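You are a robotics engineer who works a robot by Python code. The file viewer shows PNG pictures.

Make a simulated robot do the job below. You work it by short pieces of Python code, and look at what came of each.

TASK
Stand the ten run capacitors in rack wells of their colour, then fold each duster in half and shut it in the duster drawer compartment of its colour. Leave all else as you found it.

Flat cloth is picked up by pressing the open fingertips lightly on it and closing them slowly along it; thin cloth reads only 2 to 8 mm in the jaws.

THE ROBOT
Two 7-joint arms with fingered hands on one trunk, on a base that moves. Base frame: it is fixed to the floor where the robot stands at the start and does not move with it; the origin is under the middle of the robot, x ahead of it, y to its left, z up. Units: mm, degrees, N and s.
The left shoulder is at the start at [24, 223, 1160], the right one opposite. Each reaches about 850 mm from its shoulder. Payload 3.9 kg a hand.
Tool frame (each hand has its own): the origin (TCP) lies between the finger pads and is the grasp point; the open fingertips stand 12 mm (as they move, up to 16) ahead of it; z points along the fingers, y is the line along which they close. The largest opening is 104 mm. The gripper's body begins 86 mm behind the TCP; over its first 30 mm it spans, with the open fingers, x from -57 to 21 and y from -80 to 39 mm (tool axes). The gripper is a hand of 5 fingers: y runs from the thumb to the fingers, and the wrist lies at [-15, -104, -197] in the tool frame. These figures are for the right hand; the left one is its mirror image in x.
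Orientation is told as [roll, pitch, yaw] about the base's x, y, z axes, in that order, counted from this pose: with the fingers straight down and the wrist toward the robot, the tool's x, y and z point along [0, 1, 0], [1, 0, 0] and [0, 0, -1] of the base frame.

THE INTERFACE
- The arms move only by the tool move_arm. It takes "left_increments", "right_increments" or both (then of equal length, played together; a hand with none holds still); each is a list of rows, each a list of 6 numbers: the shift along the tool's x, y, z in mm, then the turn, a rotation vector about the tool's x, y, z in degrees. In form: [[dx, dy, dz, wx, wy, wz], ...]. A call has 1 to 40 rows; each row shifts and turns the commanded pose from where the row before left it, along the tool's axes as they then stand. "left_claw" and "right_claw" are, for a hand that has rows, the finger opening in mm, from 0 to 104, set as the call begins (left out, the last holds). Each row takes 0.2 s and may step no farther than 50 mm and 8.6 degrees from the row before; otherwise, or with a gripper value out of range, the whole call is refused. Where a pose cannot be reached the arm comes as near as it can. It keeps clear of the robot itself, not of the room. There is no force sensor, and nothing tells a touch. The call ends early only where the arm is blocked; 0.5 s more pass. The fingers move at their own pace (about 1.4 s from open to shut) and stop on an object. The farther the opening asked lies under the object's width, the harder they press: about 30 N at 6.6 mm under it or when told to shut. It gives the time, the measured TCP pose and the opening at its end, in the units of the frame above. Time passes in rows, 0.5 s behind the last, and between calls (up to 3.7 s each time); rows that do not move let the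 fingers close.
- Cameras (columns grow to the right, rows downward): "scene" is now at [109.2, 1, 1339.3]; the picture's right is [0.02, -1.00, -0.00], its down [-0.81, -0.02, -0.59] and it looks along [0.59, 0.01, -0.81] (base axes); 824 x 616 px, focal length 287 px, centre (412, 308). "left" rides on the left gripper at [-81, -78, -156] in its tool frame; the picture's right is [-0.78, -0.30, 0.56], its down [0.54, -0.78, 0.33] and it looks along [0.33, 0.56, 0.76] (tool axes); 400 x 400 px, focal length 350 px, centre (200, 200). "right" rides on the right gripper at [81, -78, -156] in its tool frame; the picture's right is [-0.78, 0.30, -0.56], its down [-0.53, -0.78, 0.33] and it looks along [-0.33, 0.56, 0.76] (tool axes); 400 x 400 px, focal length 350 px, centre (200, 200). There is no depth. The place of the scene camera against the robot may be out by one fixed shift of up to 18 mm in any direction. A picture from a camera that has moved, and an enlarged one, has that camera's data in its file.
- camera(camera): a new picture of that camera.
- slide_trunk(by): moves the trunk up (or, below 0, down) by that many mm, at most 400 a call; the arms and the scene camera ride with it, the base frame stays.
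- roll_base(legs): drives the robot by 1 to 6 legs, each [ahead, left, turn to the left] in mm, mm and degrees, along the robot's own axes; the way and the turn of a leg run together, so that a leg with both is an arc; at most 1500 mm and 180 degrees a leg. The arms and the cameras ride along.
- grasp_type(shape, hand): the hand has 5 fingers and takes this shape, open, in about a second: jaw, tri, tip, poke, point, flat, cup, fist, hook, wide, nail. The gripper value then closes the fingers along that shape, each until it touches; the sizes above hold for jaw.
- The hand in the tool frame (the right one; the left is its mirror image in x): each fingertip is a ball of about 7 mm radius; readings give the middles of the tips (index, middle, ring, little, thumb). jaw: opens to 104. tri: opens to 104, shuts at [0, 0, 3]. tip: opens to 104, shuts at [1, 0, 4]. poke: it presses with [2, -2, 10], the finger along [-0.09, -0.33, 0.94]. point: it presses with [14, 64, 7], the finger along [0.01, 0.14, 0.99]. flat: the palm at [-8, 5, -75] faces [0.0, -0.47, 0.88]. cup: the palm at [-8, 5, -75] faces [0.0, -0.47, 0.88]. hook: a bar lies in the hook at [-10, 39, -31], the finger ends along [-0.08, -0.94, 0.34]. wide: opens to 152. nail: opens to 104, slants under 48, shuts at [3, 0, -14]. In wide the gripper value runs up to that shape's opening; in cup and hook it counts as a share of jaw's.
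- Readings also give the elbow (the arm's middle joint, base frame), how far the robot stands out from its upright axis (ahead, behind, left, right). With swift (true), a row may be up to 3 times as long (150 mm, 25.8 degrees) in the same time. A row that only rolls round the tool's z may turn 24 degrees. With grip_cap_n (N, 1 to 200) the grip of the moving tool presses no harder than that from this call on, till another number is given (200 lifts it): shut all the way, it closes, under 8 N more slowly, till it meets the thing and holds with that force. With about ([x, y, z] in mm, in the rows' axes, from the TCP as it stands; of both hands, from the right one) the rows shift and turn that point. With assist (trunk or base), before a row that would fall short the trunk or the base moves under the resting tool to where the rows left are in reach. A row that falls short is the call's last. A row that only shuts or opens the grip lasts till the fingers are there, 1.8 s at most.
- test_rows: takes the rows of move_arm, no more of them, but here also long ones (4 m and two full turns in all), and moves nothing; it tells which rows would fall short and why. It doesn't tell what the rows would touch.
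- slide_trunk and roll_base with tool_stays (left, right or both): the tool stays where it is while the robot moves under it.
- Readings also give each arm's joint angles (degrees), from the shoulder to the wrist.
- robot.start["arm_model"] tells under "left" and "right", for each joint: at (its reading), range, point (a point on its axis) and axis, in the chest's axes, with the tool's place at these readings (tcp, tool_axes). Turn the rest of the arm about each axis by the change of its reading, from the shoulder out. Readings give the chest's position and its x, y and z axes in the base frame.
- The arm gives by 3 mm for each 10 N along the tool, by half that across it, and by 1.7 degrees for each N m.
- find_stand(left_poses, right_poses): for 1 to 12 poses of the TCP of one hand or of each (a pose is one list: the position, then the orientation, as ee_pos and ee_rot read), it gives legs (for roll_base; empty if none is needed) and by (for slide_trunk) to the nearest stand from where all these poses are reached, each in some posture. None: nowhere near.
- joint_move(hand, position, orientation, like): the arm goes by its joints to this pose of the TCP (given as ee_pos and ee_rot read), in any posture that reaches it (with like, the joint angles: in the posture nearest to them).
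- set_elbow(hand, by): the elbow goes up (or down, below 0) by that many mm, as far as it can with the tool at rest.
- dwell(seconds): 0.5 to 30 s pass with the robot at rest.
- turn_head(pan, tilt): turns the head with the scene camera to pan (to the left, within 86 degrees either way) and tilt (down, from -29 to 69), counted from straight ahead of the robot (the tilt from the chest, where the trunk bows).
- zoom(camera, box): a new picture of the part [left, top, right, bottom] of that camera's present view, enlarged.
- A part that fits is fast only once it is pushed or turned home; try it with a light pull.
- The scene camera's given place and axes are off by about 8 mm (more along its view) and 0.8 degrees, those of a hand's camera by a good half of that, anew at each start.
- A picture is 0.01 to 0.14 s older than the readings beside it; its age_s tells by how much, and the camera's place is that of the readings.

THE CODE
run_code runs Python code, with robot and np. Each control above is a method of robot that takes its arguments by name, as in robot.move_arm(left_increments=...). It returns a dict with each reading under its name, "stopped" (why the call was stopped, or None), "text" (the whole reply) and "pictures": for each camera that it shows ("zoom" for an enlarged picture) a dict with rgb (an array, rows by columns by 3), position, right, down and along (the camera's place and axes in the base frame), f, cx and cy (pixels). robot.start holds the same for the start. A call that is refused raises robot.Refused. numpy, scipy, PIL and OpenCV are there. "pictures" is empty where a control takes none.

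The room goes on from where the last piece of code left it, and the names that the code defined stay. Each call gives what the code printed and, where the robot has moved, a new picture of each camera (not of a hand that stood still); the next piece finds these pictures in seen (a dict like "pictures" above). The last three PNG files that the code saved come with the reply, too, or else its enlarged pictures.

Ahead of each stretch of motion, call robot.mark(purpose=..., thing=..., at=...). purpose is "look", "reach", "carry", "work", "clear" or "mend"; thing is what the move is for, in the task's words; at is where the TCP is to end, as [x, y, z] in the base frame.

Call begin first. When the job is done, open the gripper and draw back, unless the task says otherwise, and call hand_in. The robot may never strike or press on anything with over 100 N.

Request:
begin()

```text
The code runs in /workdir/runs/start0.
time_s: 0.0
left_ee_pos: [587.9, 140.1, 900.1]
left_ee_rot: [-0.1, 0.2, 0.0]
left_opening: 103.7
left_shape: jaw
left_fingertips: [[-6.3, 57.1, 3.4], [11.0, 59.0, 4.0], [27.6, 59.1, -0.1], [43.2, 56.4, -19.6], [-0.1, -58.6, 1.3]]
left_joint angles: [47.8, 14.9, -29.6, 92.0, 16.9, -91.6, 29.1]
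left_elbow: [263.4, 298.3, 946.7]
right_ee_pos: [513.2, -284.8, 862.8]
right_ee_rot: [0.0, 0.1, -0.1]
right_opening: 103.5
right_shape: jaw
right_fingertips: [[6.7, 57.7, 3.1], [-10.9, 59.2, 4.0], [-27.9, 59.2, 0.0], [-43.1, 57.0, -19.2], [0.1, -58.4, 1.5]]
right_joint angles: [26.9, 29.2, -9.9, 108.3, 25.4, -88.9, 17.2]
right_elbow: [160.7, -381.4, 906.4]
trunk travel left (down, up): [-276.0, 115.0]
robot x, y, heading: [-1.2, -0.4, 0.0]
stands out: [664.0, 380.0, 370.0, 453.0]
chest position: [-13.4, -0.0, 1160.5]
chest axes: [[0.9987, 0.0, -0.0506], [0.0, 1.0, 0.0006], [0.0506, -0.0006, 0.9987]]
head pan, tilt: [1.2, 50.9]
at 0 s; pictures: scene, right, left
```

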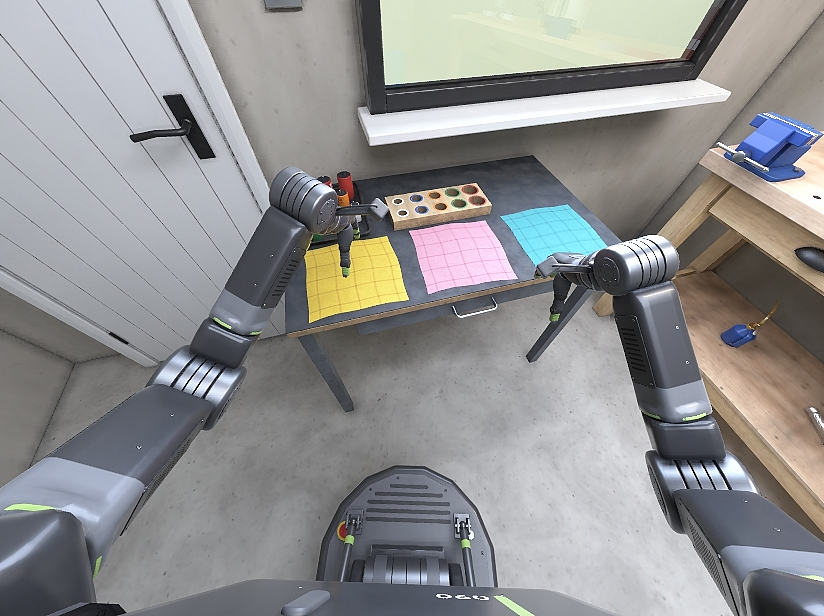

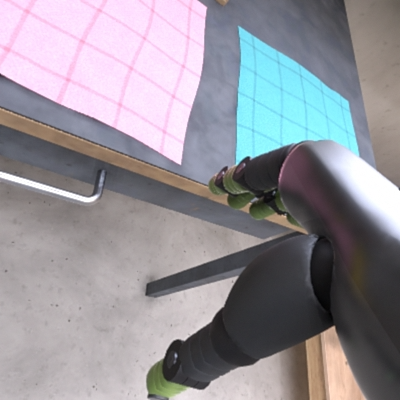

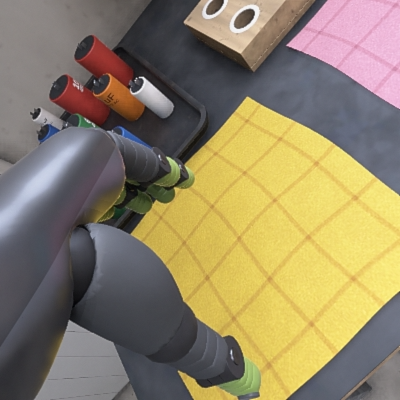

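```python
print(robot.start.keys())
import json
for k,v in robot.start.items():
    if k not in ('pictures','text'): print(k, v)
for c,p in robot.start['pictures'].items():
    print(c,{k:v for k,v in p.items() if k!='rgb'})
z=robot.zoom(camera='scene',box=[280,140,480,290])
print({k:v for k,v in z['pictures']['zoom'].items() if k!='rgb'}, z['pictures']['zoom']['rgb'].shape)
z2=robot.zoom(camera='scene',box=[380,160,510,250])
z3=robot.zoom(camera='scene',box=[280,140,640,410])
```

```text
dict_keys(['stopped', 'text', 'time_s', 'left_ee_pos', 'left_ee_rot', 'left_opening', 'left_shape', 'left_fingertips', 'left_joint angles', 'left_elbow', 'right_ee_pos', 'right_ee_rot', 'right_opening', 'right_shape', 'right_fingertips', 'right_joint angles', 'right_elbow', 'trunk travel left (down, up)', 'robot x, y, heading', 'stands out', 'chest position', 'chest axes', 'head pan, tilt', 'pictures', 'arm_model'])
stopped None
time_s 0.0
left_ee_pos [587.9, 140.1, 900.1]
left_ee_rot [-0.1, 0.2, 0.0]
left_opening 103.7
left_shape jaw
left_fingertips [[-6.3, 57.1, 3.4], [11.0, 59.0, 4.0], [27.6, 59.1, -0.1], [43.2, 56.4, -19.6], [-0.1, -58.6, 1.3]]
left_joint angles [47.8, 14.9, -29.6, 92.0, 16.9, -91.6, 29.1]
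left_elbow [263.4, 298.3, 946.7]
right_ee_pos [513.2, -284.8, 862.8]
right_ee_rot [0.0, 0.1, -0.1]
right_opening 103.5
right_shape jaw
right_fingertips [[6.7, 57.7, 3.1], [-10.9, 59.2, 4.0], [-27.9, 59.2, 0.0], [-43.1, 57.0, -19.2], [0.1, -58.4, 1.5]]
right_joint angles [26.9, 29.2, -9.9, 108.3, 25.4, -88.9, 17.2]
right_elbow [160.7, -381.4, 906.4]
trunk travel left (down, up) [-276.0, 115.0]
robot x, y, heading [-1.2, -0.4, 0.0]
stands out [664.0, 380.0, 370.0, 453.0]
chest position [-13.4, -0.0, 1160.5]
chest axes [[0.9987, 0.0, -0.0506], [0.0, 1.0, 0.0006], [0.0506, -0.0006, 0.9987]]
head pan, tilt [1.2, 50.9]
arm_model {'left': {'at': [47.79, 14.94, -29.61, 92.05, 16.88, -91.63, 29.11], 'range': [[-66.0, 170.0], [-23.0, 147.0], [-147.0, 147.0], [2.0, 144.0], [-164.0, 164.0], [-115.0, 115.0], [-172.0, 172.0]], 'point': [[38.3, 154.3, 0.5], [38.3, 223.8, 0.4], [108.8, 249.1, -63.3], [286.7, 298.5, -200.8], [364.5, 256.3, -156.9], [498.5, 156.4, -37.2], [533.8, 156.4, -79.4]], 'axis': [[0.0, -1.0, 0.0006], [0.6708, 0.0004, 0.7417], [-0.7166, -0.2573, 0.6483], [-0.1653, -0.8403, -0.5163], [-0.6516, 0.486, -0.5825], [-0.3732, -0.8739, -0.3117], [-0.6417, 0.0005, 0.767]], 'slides': [False, False, False, False, False, False, False], 'tcp': [612.9, 141.3, -228.8], 'tool_axes': [[0.0, 1.0, -0.0006], [0.9987, 0.0, 0.0509], [0.0509, -0.0006, -0.9987]]}, 'right': {'at': [26.91, 29.17, -9.89, 108.27, 25.45, -88.86, 17.17], 'range': [[-66.0, 170.0], [-23.0, 147.0], [-147.0, 147.0], [2.0, 144.0], [-164.0, 164.0], [-115.0, 115.0], [-172.0, 172.0]], 'point': [[38.3, -152.8, 0.7], [38.3, -222.3, 0.7], [77.3, -270.3, -75.7], [186.5, -379.2, -246.6], [271.9, -358.9, -201.3], [425.2, -298.1, -78.4], [460.4, -298.1, -120.6]], 'axis': [[0.0, -1.0, 0.0006], [-0.8911, -0.0003, -0.4538], [0.3962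, -0.4879, -0.7778], [-0.0649, -0.8599, 0.5063], [0.7454, 0.2955, 0.5975], [0.2264, -0.9553, 0.1901], [0.6417, -0.0005, -0.767]], 'slides': [False, False, False, False, False, False, False], 'tcp': [539.5, -283.2, -270.1], 'tool_axes': [[0.0, 1.0, -0.0007], [0.9987, 0.0, 0.0509], [0.0509, -0.0007, -0.9987]]}}
scene {'position': array([1.0920e+02, 1.0000e+00, 1.3393e+03]), 'right': array([ 0.0201, -0.9998, -0.0016]), 'down': array([-0.807 , -0.0153, -0.5904]), 'along': array([ 0.5902,  0.0132, -0.8071]), 'f': 286.8, 'cx': 412.0, 'cy': 308.0, 'age_s': 0.089}
right {'position': array([ 434.1, -203.4, 1018.6]), 'right': array([ 0.2964, -0.7761,  0.5566]), 'down': array([-0.7774, -0.5345, -0.3315]), 'along': array([ 0.5548, -0.3344, -0.7617]), 'f': 349.7, 'cx': 200.0, 'cy': 200.0, 'age_s': 0.075}
left {'position': array([ 511.1,   58.2, 1056.4]), 'right': array([-0.2965, -0.7759, -0.557 ]), 'down': array([-0.776 ,  0.5356, -0.3331]), 'along': array([ 0.5568,  0.3334, -0.7608]), 'f': 349.7, 'cx': 200.0, 'cy': 200.0, 'age_s': 0.087}
{'position': array([1.0920e+02, 1.0000e+00, 1.3393e+03]), 'right': array([ 0.0201, -0.9998, -0.0016]), 'down': array([-0.807 , -0.0153, -0.5904]), 'along': array([ 0.5902,  0.0132, -0.8071]), 'f': 1177.6, 'cx': 543.4, 'cy': 689.9, 'age_s': 0.089} (616, 824, 3)
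at 0 s; pictures: 002_zoom.png, 003_zoom.png, 004_zoom.png
```

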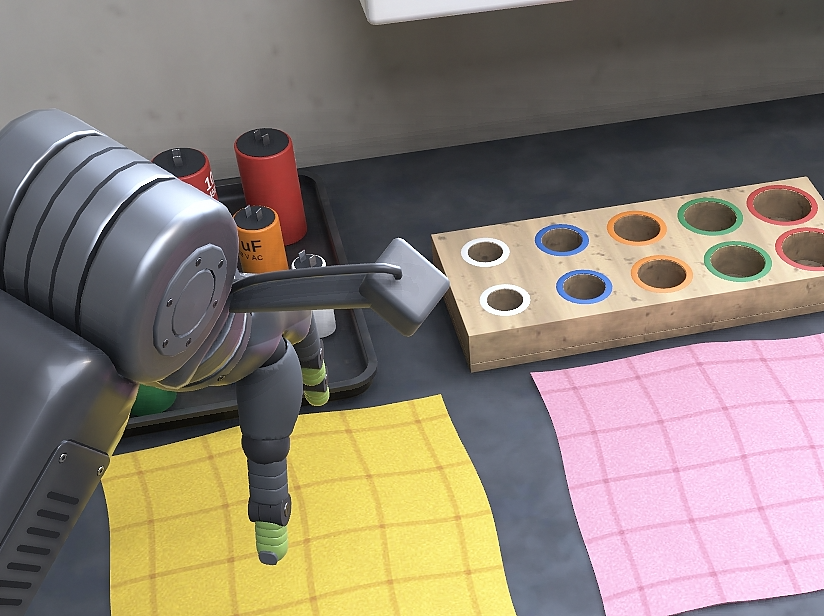

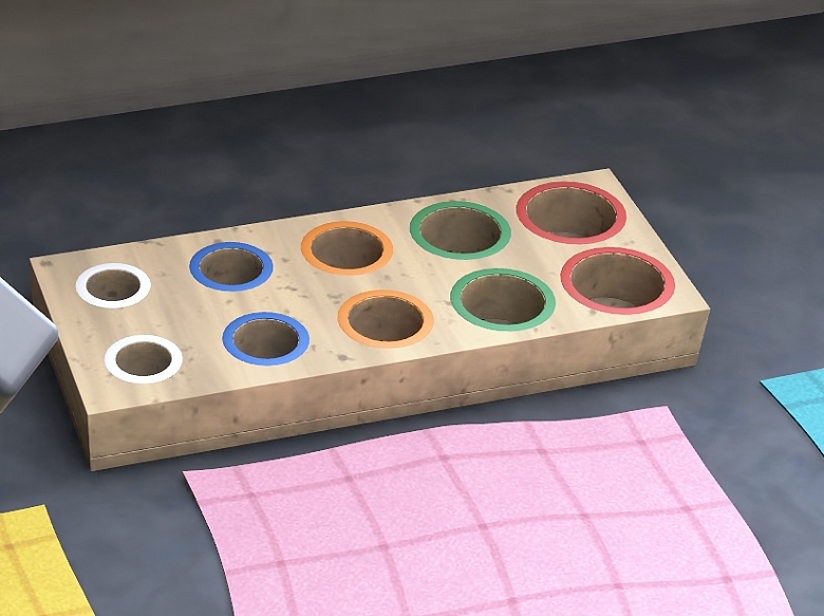

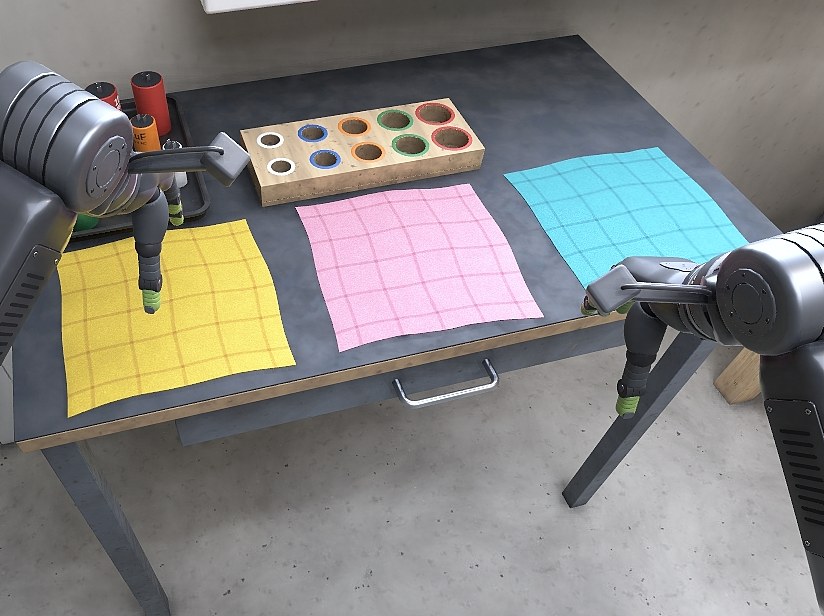

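```python
from PIL import Image, ImageDraw
import cv2
from scipy.spatial.transform import Rotation as Rot
from scipy.optimize import least_squares
np.set_printoptions(precision=1,suppress=True,linewidth=170)
def ray(p,u,v):
    d=np.array(p['right'])*(u-p['cx'])/p['f']+np.array(p['down'])*(v-p['cy'])/p['f']+np.array(p['along'])
    return np.array(p['position'],float), d/np.linalg.norm(d)
def onz(p,u,v,z):
    o,d=ray(p,u,v); return o+d*(z-o[2])/d[2]
def proj(p,X):
    X=np.asarray(X,float)-np.array(p['position']); z=X@np.array(p['along'])
    return np.stack([p['cx']+p['f']*(X@np.array(p['right']))/z, p['cy']+p['f']*(X@np.array(p['down']))/z],-1)
def tri(*obs):
    A=np.zeros((3,3));b=np.zeros(3);R=[]
    for p,u,v in obs:
        o,d=ray(p,u,v);M=np.eye(3)-np.outer(d,d);A+=M;b+=M@o;R.append((M,o))
    X=np.linalg.solve(A,b)
    return X,[round(float(np.linalg.norm(M@(X-o))),1) for M,o in R]
def Z(cam,box): return robot.zoom(camera=cam,box=[int(b) for b in box])['pictures']['zoom']
S0a=z['pictures']['zoom'];S0b=z2['pictures']['zoom'];S0c=z3['pictures']['zoom']
L0a=Z('left',[0,0,230,230]); L0b=Z('left',[170,0,400,230]); R0a=Z('right',[0,0,400,300])
print(L0a['rgb'].shape,R0a['rgb'].shape)
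```

```text
(400, 400, 3) (400, 400, 3)
at 0 s; pictures: 005_zoom.png, 006_zoom.png, 007_zoom.png
```

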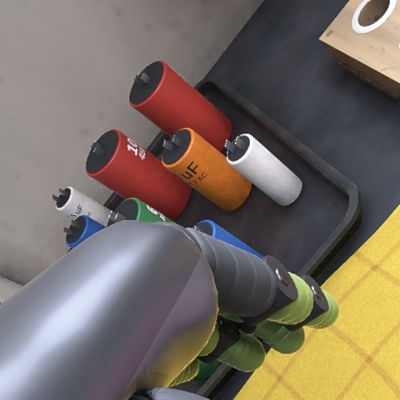

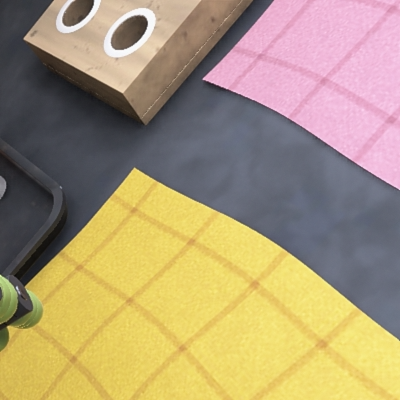

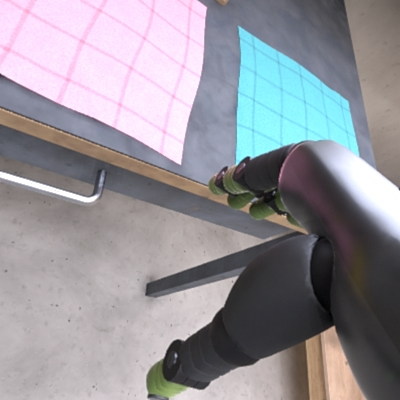

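```python
print('yel FR',tri((S0a,441,394),(L0b,135,168)))
print('pink FL',tri((S0a,531,373),(L0b,203,79)))
print('rack FL bottom',tri((S0a,472,371),(L0b,146,124)))
print('rack FL top',tri((S0a,470,335),(L0b,124,93)))
print('white near',tri((S0a,505,299),(L0b,129,32)))
print('pink NR',tri((S0c,544,317),(R0a,181,164)))
print('cyan FL',tri((S0c,504,174),(R0a,239,26)))
print('cyan FR',tri((S0c,658,148),(R0a,348,100)))
print('red top',tri((S0a,263,142),(L0a,146,83)))
print('orange top',tri((S0a,254,217),(L0a,177,147)))
print('white top',tri((S0a,309,263),(L0a,238,148)))
print('handle',tri((S0c,486,361),(R0a,103,171)))
```

```text
yel FR (array([814.9,  90.1, 753.7]), [3.8, 3.8])
pink FL (array([818.1,  23.9, 773.5]), [3.1, 3.1])
rack FL bottom (array([819.3,  67. , 773.2]), [3.3, 3.3])
rack FL top (array([789.8,  65.2, 827.5]), [2.5, 2.5])
white near (array([827.1,  43.5, 829.2]), [1.3, 1.3])
pink NR (array([ 702.3, -307.2,  688.3]), [1.3, 1.3])
cyan FL (array([ 942.6, -282.9,  737.9]), [2.2, 2.2])
cyan FR (array([ 978.3, -510.7,  758.5]), [0.2, 0.2])
red top (array([1037.2,  249.1,  826.8]), [1.7, 1.7])
orange top (array([970.5, 251.1, 801.4]), [1.5, 1.5])
white top (array([934.1, 204.6, 785. ]), [1.9, 1.9])
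handle (array([ 661.8, -235.2,  641.6]), [0.2, 0.2])
at 0 s; pictures: none, as the robot has not moved
```

```python
S0=robot.start['pictures']['scene']
for zt in (720,750):
    print('z',zt)
    for n,(u,v) in dict(tabNL=(17,443),tabE=(600,316),tabFR=(578,35),tabF=(175,93),yNL=(68,417),yNR=(296,365),yFR=(246,219),yFL=(58,253),pNL=(339,352),pNR=(544,317),pFR=(470,184),pFL=(295,207),cFL=(504,174),cFR=(658,148),rackNL=(263,206),rackNR=(480,167)).items():
        print(n,onz(S0c,u,v,zt))
print('legs',onz(S0,350,411,0),onz(S0,530,362,0), onz(S0,609,316,0))
print('base',onz(S0,408,466,250))
a=Z('scene',[340,280,560,360]); b=Z('scene',[560,100,824,400]); c=Z('scene',[230,60,480,260])
```

```text
z 720
tabNL [474.7 323.6 720. ]
tabE [ 674.8 -363.6  720. ]
tabFR [1399.8 -500.6  720. ]
tabF [1182.7  245.2  720. ]
yNL [509.8 275.4 720. ]
yNR [589.1  19.5 720. ]
yFR [853.   98.2 720. ]
yFL [777.5 351.5 720. ]
pNL [610.  -32.3 720. ]
pNR [ 671.8 -292.4  720. ]
pFR [ 939.2 -234.   720. ]
pFL [880.9  28.5 720. ]
cFL [ 964.6 -289.1  720. ]
cFR [1036.  -544.5  720. ]
rackNL [882.3  75.4 720. ]
rackNR [ 981.5 -254.9  720. ]
z 750
tabNL [457. 308. 750.]
tabE [ 647.4 -346.   750. ]
tabFR [1337.3 -476.3  750. ]
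tabF [1130.7  233.4  750. ]
yNL [490.4 262.1 750. ]
yNR [565.8  18.6 750. ]
yFR [817.   93.5 750. ]
yFL [745.1 334.5 750. ]
pNL [585.8 -30.7 750. ]
pNR [ 644.6 -278.2  750. ]
pFR [ 899.  -222.6  750. ]
pFL [843.5  27.2 750. ]
cFL [ 923.2 -275.1  750. ]
cFR [ 991.1 -518.   750. ]
rackNL [844.9  71.8 750. ]
rackNR [ 939.2 -242.5  750. ]
legs [498.4 295.3   0. ] [ 760.  -583.5   -0. ] [ 1053.6 -1093.6     0. ]
base [249.  19. 250.]
at 0 s; pictures: 008_zoom.png, 009_zoom.png, 010_zoom.png
```

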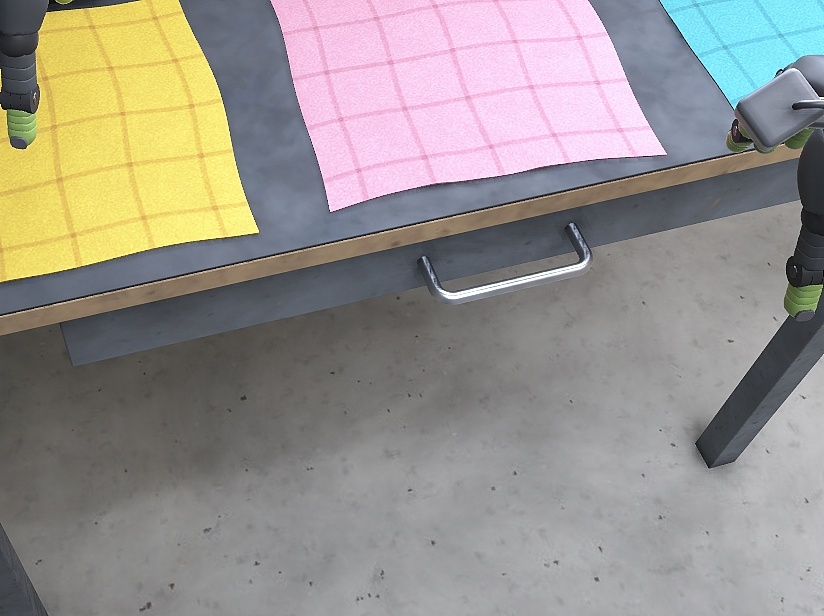

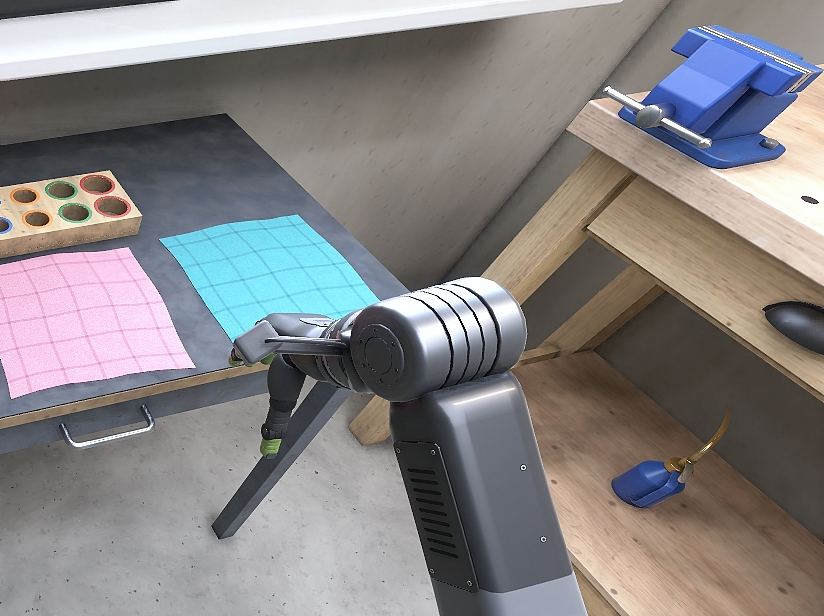

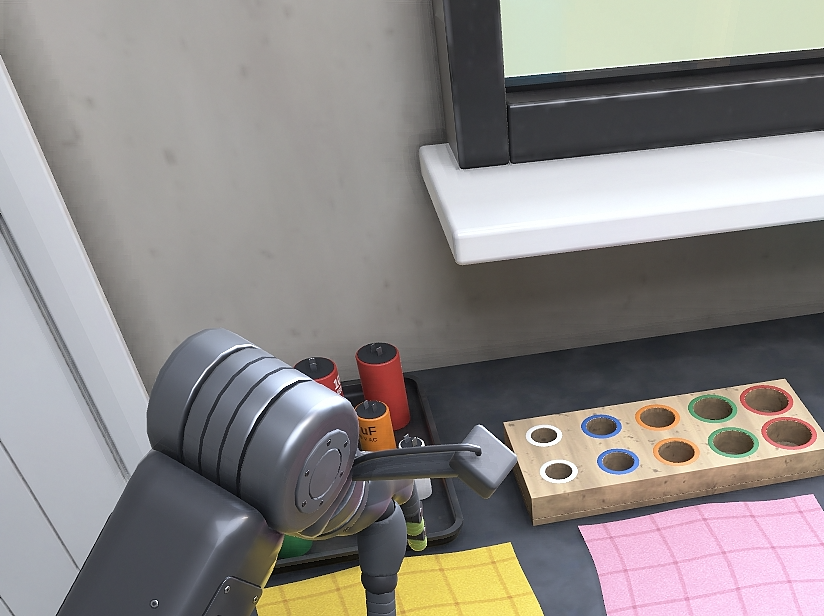

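```python
robot.mark(purpose='reach',thing='run capacitors',at=[588,140,900])
r=robot.roll_base(legs=[[281,-264,16.2]],tool_stays='left')
print(r['text'])
```

```text
time_s: 8.2
left_ee_pos: [583.3, 143.9, 901.0]
left_ee_rot: [-0.2, 0.0, 0.2]
left_opening: 103.7
left_shape: jaw
left_fingertips: [[-6.3, 57.1, 3.4], [11.0, 59.0, 4.0], [27.6, 59.1, -0.1], [43.2, 56.4, -19.6], [-0.1, -58.6, 1.3]]
left_joint angles: [6.0, 44.5, 3.4, 137.6, 47.1, -91.0, 17.0]
left_elbow: [236.4, 231.1, 928.2]
right_ee_pos: [882.2, -348.7, 864.4]
right_ee_rot: [0.0, 0.1, 16.3]
right_opening: 103.5
right_shape: jaw
right_fingertips: [[6.7, 57.7, 3.1], [-10.9, 59.2, 4.0], [-27.9, 59.2, 0.0], [-43.1, 57.0, -19.2], [0.1, -58.4, 1.5]]
right_joint angles: [27.0, 29.2, -9.9, 108.1, 25.5, -88.9, 17.1]
right_elbow: [571.4, -539.7, 906.4]
trunk travel left (down, up): [-276.0, 115.0]
robot x, y, heading: [309.4, -221.7, 16.4]
stands out: [588.0, 381.0, 532.0, 452.0]
chest position: [296.7, -224.3, 1159.9]
chest axes: [[0.9584, 0.2811, -0.0494], [-0.2814, 0.9596, 0.0001], [0.0475, 0.0139, 0.9988]]
head pan, tilt: [1.2, 50.9]
at 8 s; pictures: scene, right, left
```

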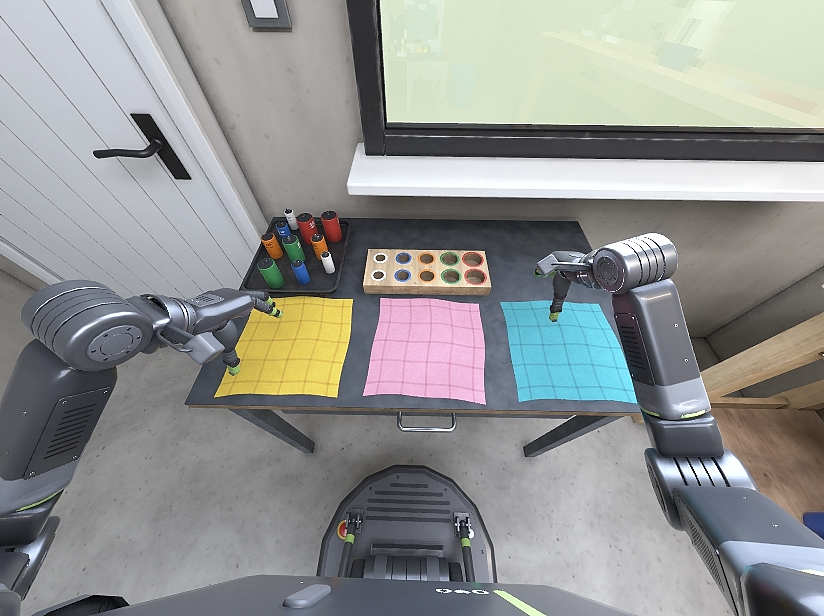

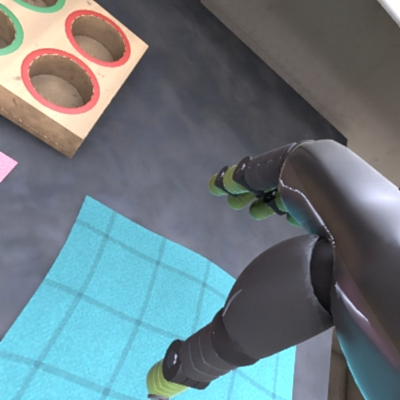

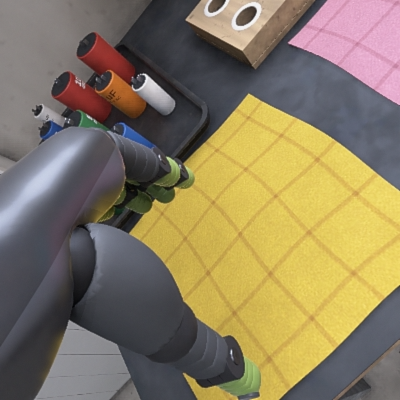

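```python
S1=seen['scene'];R1=seen['right'];L1=seen['left']
S1a=Z('scene',[232,200,366,300]); S1b=Z('scene',[358,222,498,326]); S1c=Z('scene',[175,130,655,490])
print({k:v for k,v in S1a.items() if k!='rgb'})
```

```text
{'position': array([ 414.2, -188. , 1339.4]), 'right': array([ 0.3, -1. , -0. ]), 'down': array([-0.8, -0.2, -0.6]), 'along': array([ 0.6,  0.2, -0.8]), 'f': 1763.4, 'cx': 1106.9, 'cy': 664.7, 'age_s': 0.085}
at 8 s; pictures: 013_zoom.png, 014_zoom.png, 015_zoom.png
```

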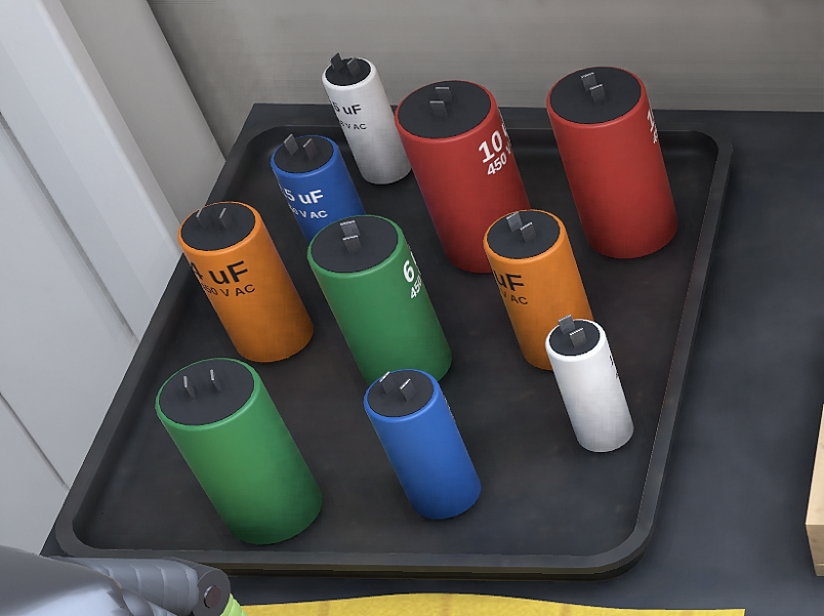

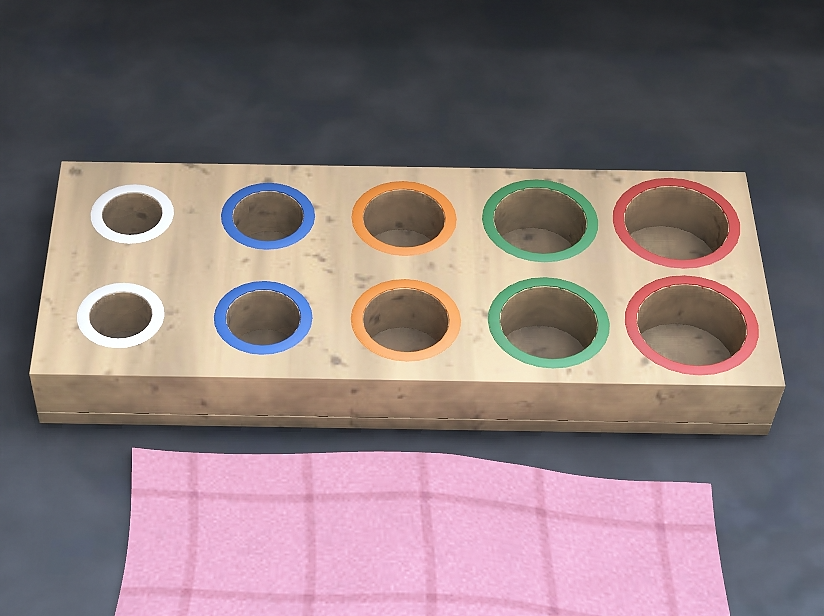

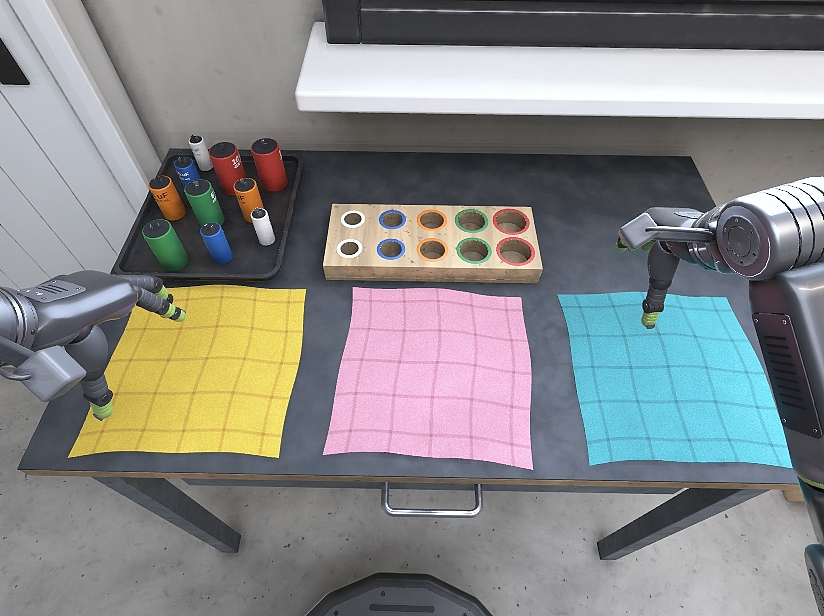

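```python
R1a=Z('right',[0,0,160,160]); R1b=Z('right',[0,100,160,260]); L1a=Z('left',[20,20,190,190]); L1b=Z('left',[170,0,330,160])
def save(name,*ps,scale=2):
    ims=[cv2.resize(p['rgb'] if isinstance(p,dict) else p,None,fx=scale,fy=scale,interpolation=cv2.INTER_CUBIC) for p in ps]
    Image.fromarray(np.hstack(ims)).save(name)
save('a.png',R1a,R1b);save('b.png',L1a,L1b)
```

```text
at 8 s; pictures: a.png, b.png
```

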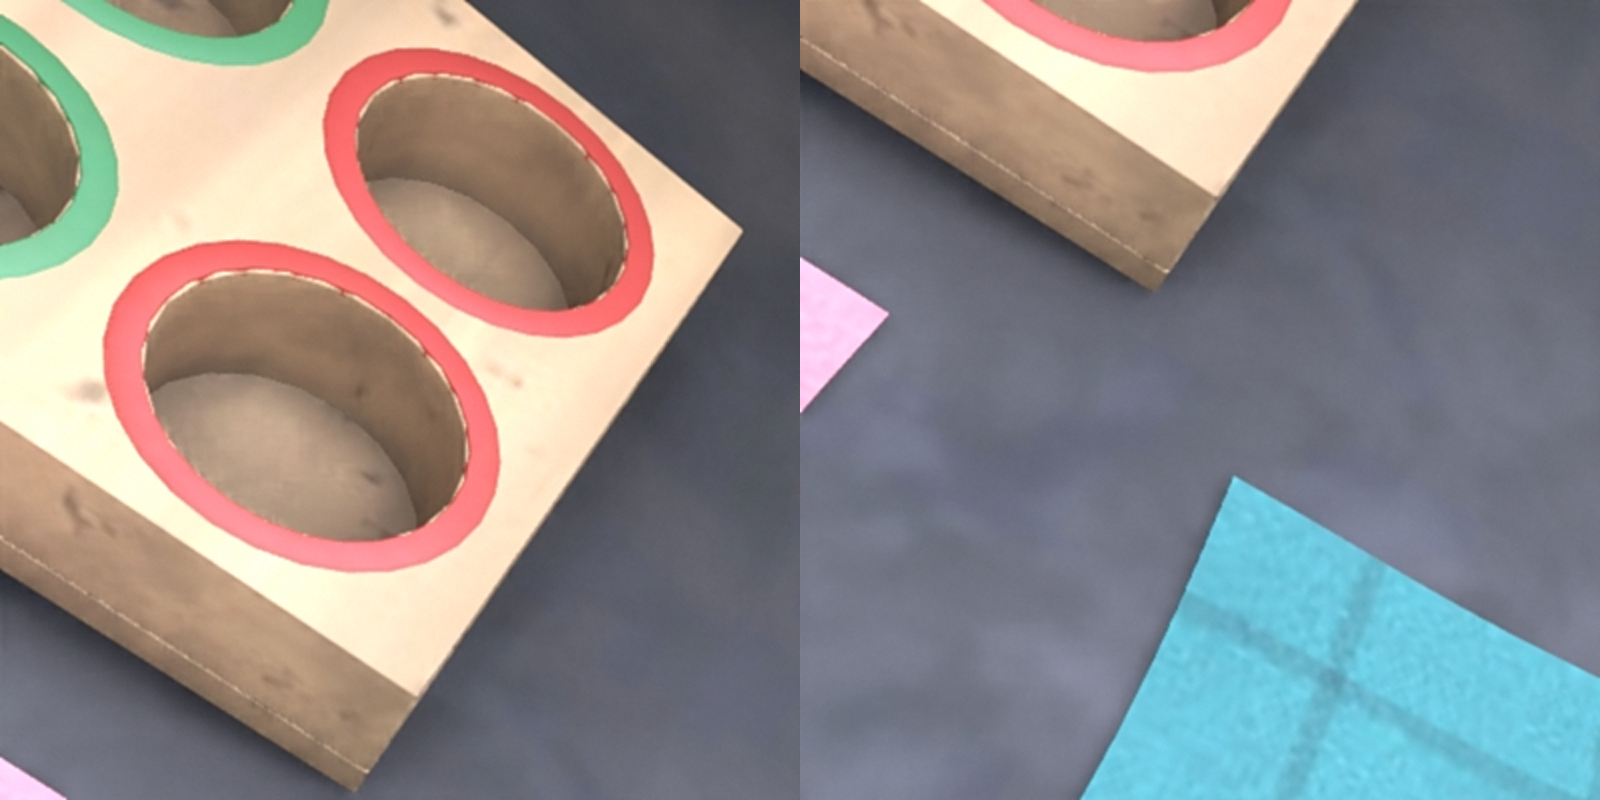

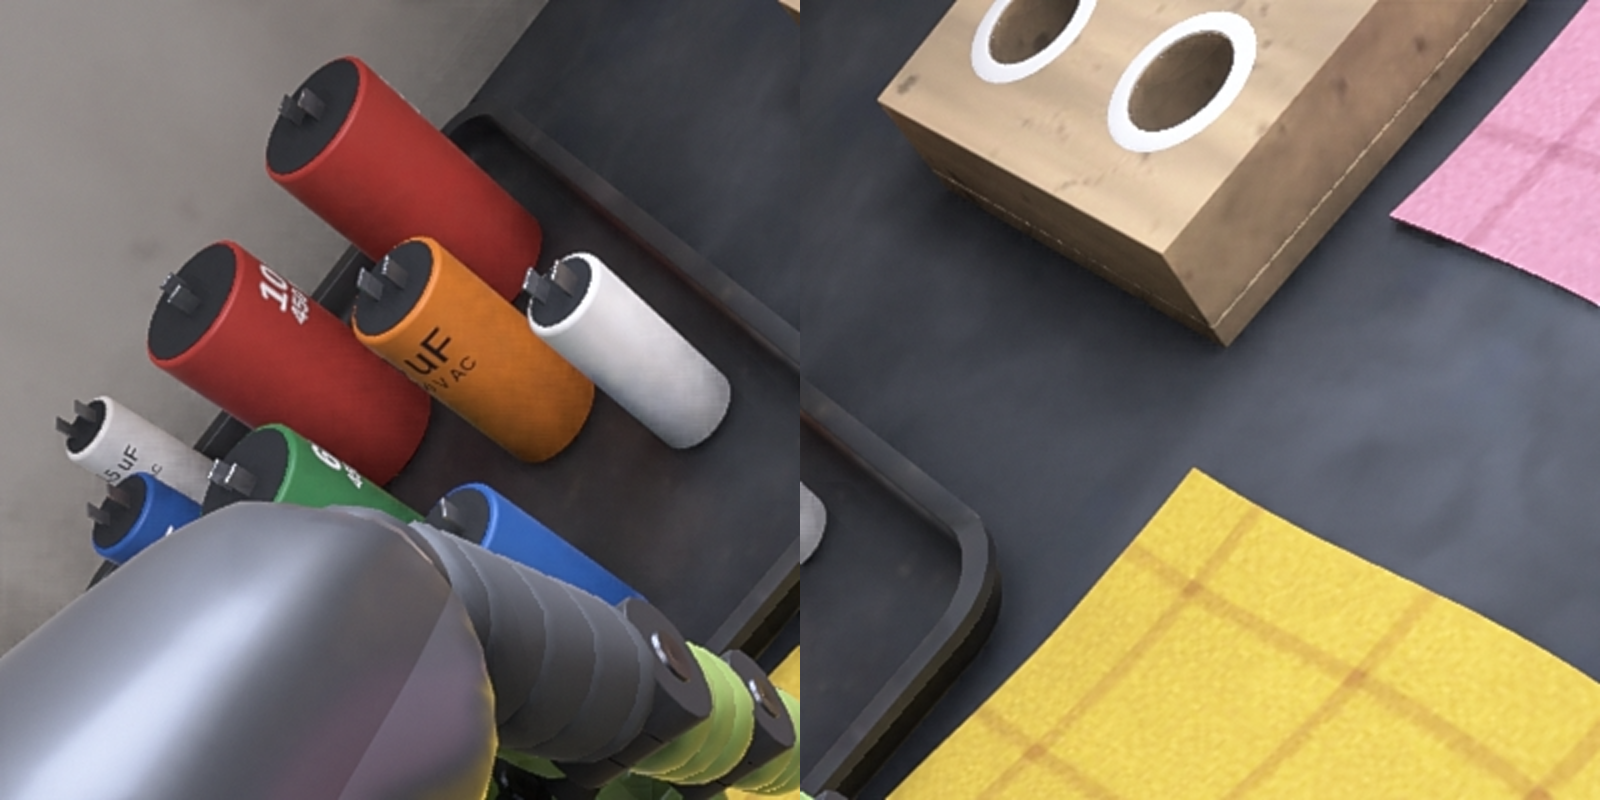

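```python
S1l=Z('scene',[190,285,324,385]); S1r=Z('scene',[490,240,624,340])
def Rof(rpy):
    B=np.array([[0,1,0],[1,0,0],[0,0,-1]],float).T
    return Rot.from_euler('xyz',rpy,degrees=True).as_matrix()@B
def tips(r,h):
    R=Rof(r[h+'_ee_rot']);return np.array(r[h+'_ee_pos'])+np.array(r[h+'_fingertips'])@R.T
def draw(p,pts,name=None,scale=1,col=(255,0,0),rad=None):
    im=Image.fromarray(cv2.resize(p['rgb'],None,fx=scale,fy=scale,interpolation=cv2.INTER_CUBIC));d=ImageDraw.Draw(im)
    for X in np.atleast_2d(pts):
        u,v=proj(p,X)*scale
        rr=2 if rad is None else rad*p['f']*scale/((X-p['position'])@p['along'])
        d.ellipse([u-rr-.5,v-rr-.5,u+rr-.5,v+rr-.5],outline=col)
    if name: im.save(name)
    return np.array(im)
r1=r
draw(S1l,tips(r,'left'),'a.png',rad=7);draw(S1r,tips(r,'right'),'b.png',rad=7)
print(proj(S1l,tips(r,'left')),proj(S1r,tips(r,'right')))
save('c.png',draw(L1,tips(r,'left'),scale=2,rad=7),draw(R1,tips(r,'right'),scale=2,rad=7),scale=1)
print(proj(L1,tips(r,'left'))*2,proj(R1,tips(r,'right'))*2)
```

```text
[[577.1 169.4]
 [532.3 152.3]
 [480.8 131.6]
 [404.5  87.6]
 [318.7 493.1]] [[298.4 189.7]
 [344.1 189.2]
 [394.4 182.3]
 [459.6 150. ]
 [404.4 441.6]]
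[[369.8 367.6]
 [329.3 392.9]
 [284.3 415.4]
 [208.4 428.6]
 [481.7 762.2]] [[431.  354.6]
 [471.7 382.2]
 [517.7 405.9]
 [593.  417.1]
 [317.9 751.9]]
at 8 s; pictures: a.png, b.png, c.png
```

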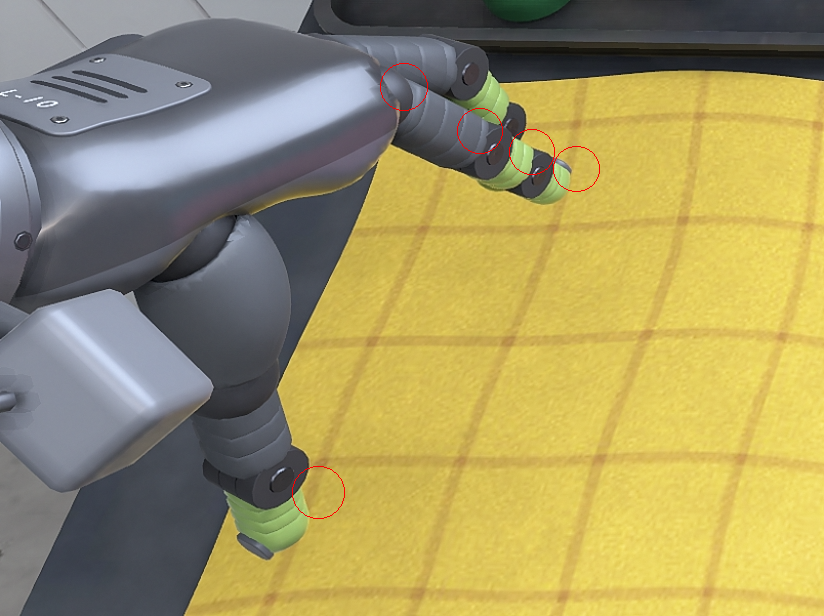

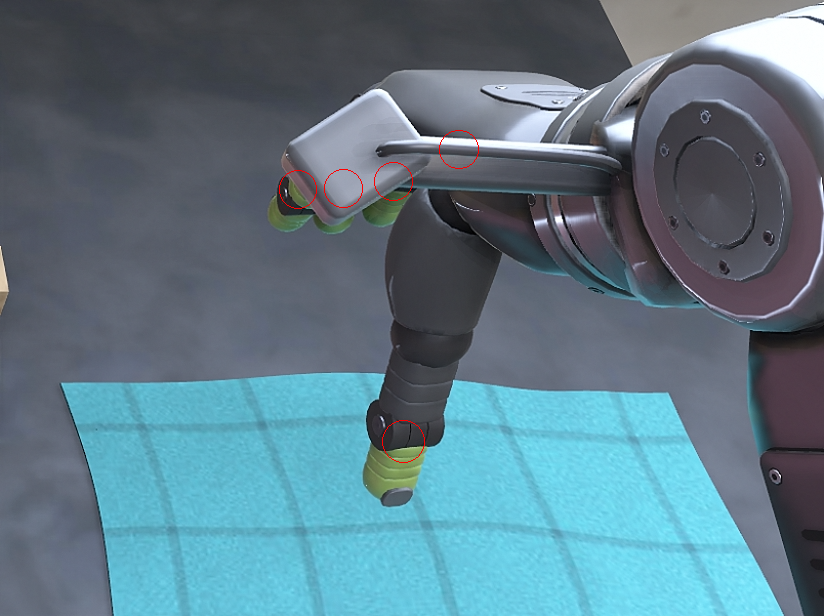

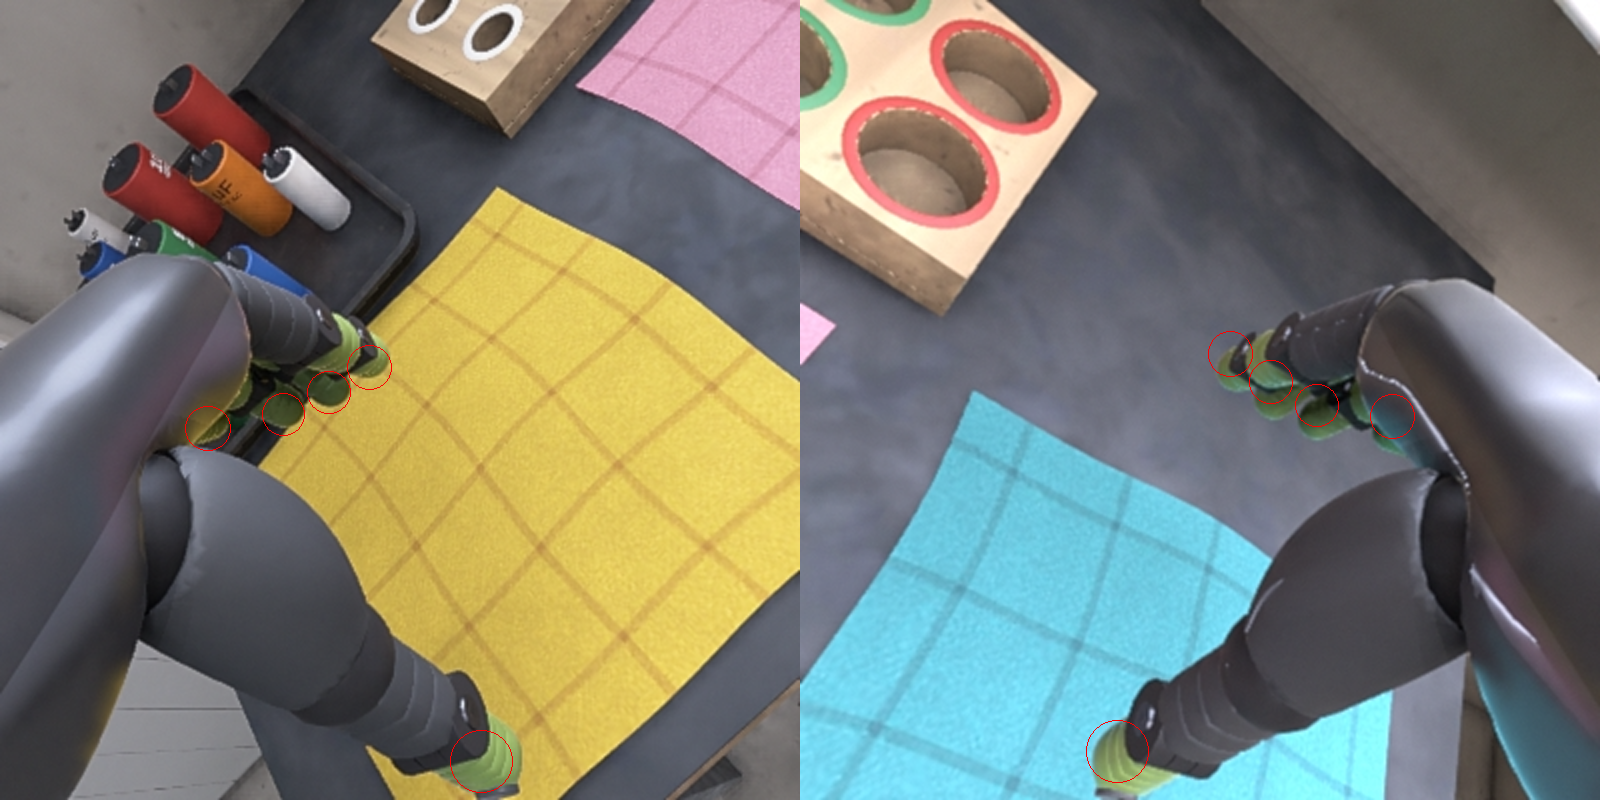

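```python
L1f=Z('left',[110,140,210,240]);L1t=Z('left',[195,300,295,400]);R1f=Z('right',[190,140,290,240]);R1t=Z('right',[105,300,205,400])
save('a.png',draw(L1f,tips(r,'left'),scale=2,rad=7),draw(L1t,tips(r,'left'),scale=2,rad=7),scale=1)
save('b.png',draw(R1f,tips(r,'right'),scale=2,rad=7),draw(R1t,tips(r,'right'),scale=2,rad=7),scale=1)
print(proj(L1f,tips(r,'left'))*2,proj(L1t,tips(r,'left'))[-1]*2,proj(R1f,tips(r,'right'))*2,proj(R1t,tips(r,'right'))[-1]*2)
```

```text
[[ 599.3  350.5]
 [ 437.1  451.6]
 [ 257.2  541.4]
 [ -46.4  594.5]
 [1046.8 1928.9]] [366.8 648.9] [[ 203.8  298.2]
 [ 366.8  408.9]
 [ 550.7  503.7]
 [ 851.9  548.6]
 [-248.4 1887.7]] [431.6 607.7]
at 8 s; pictures: a.png, b.png
```

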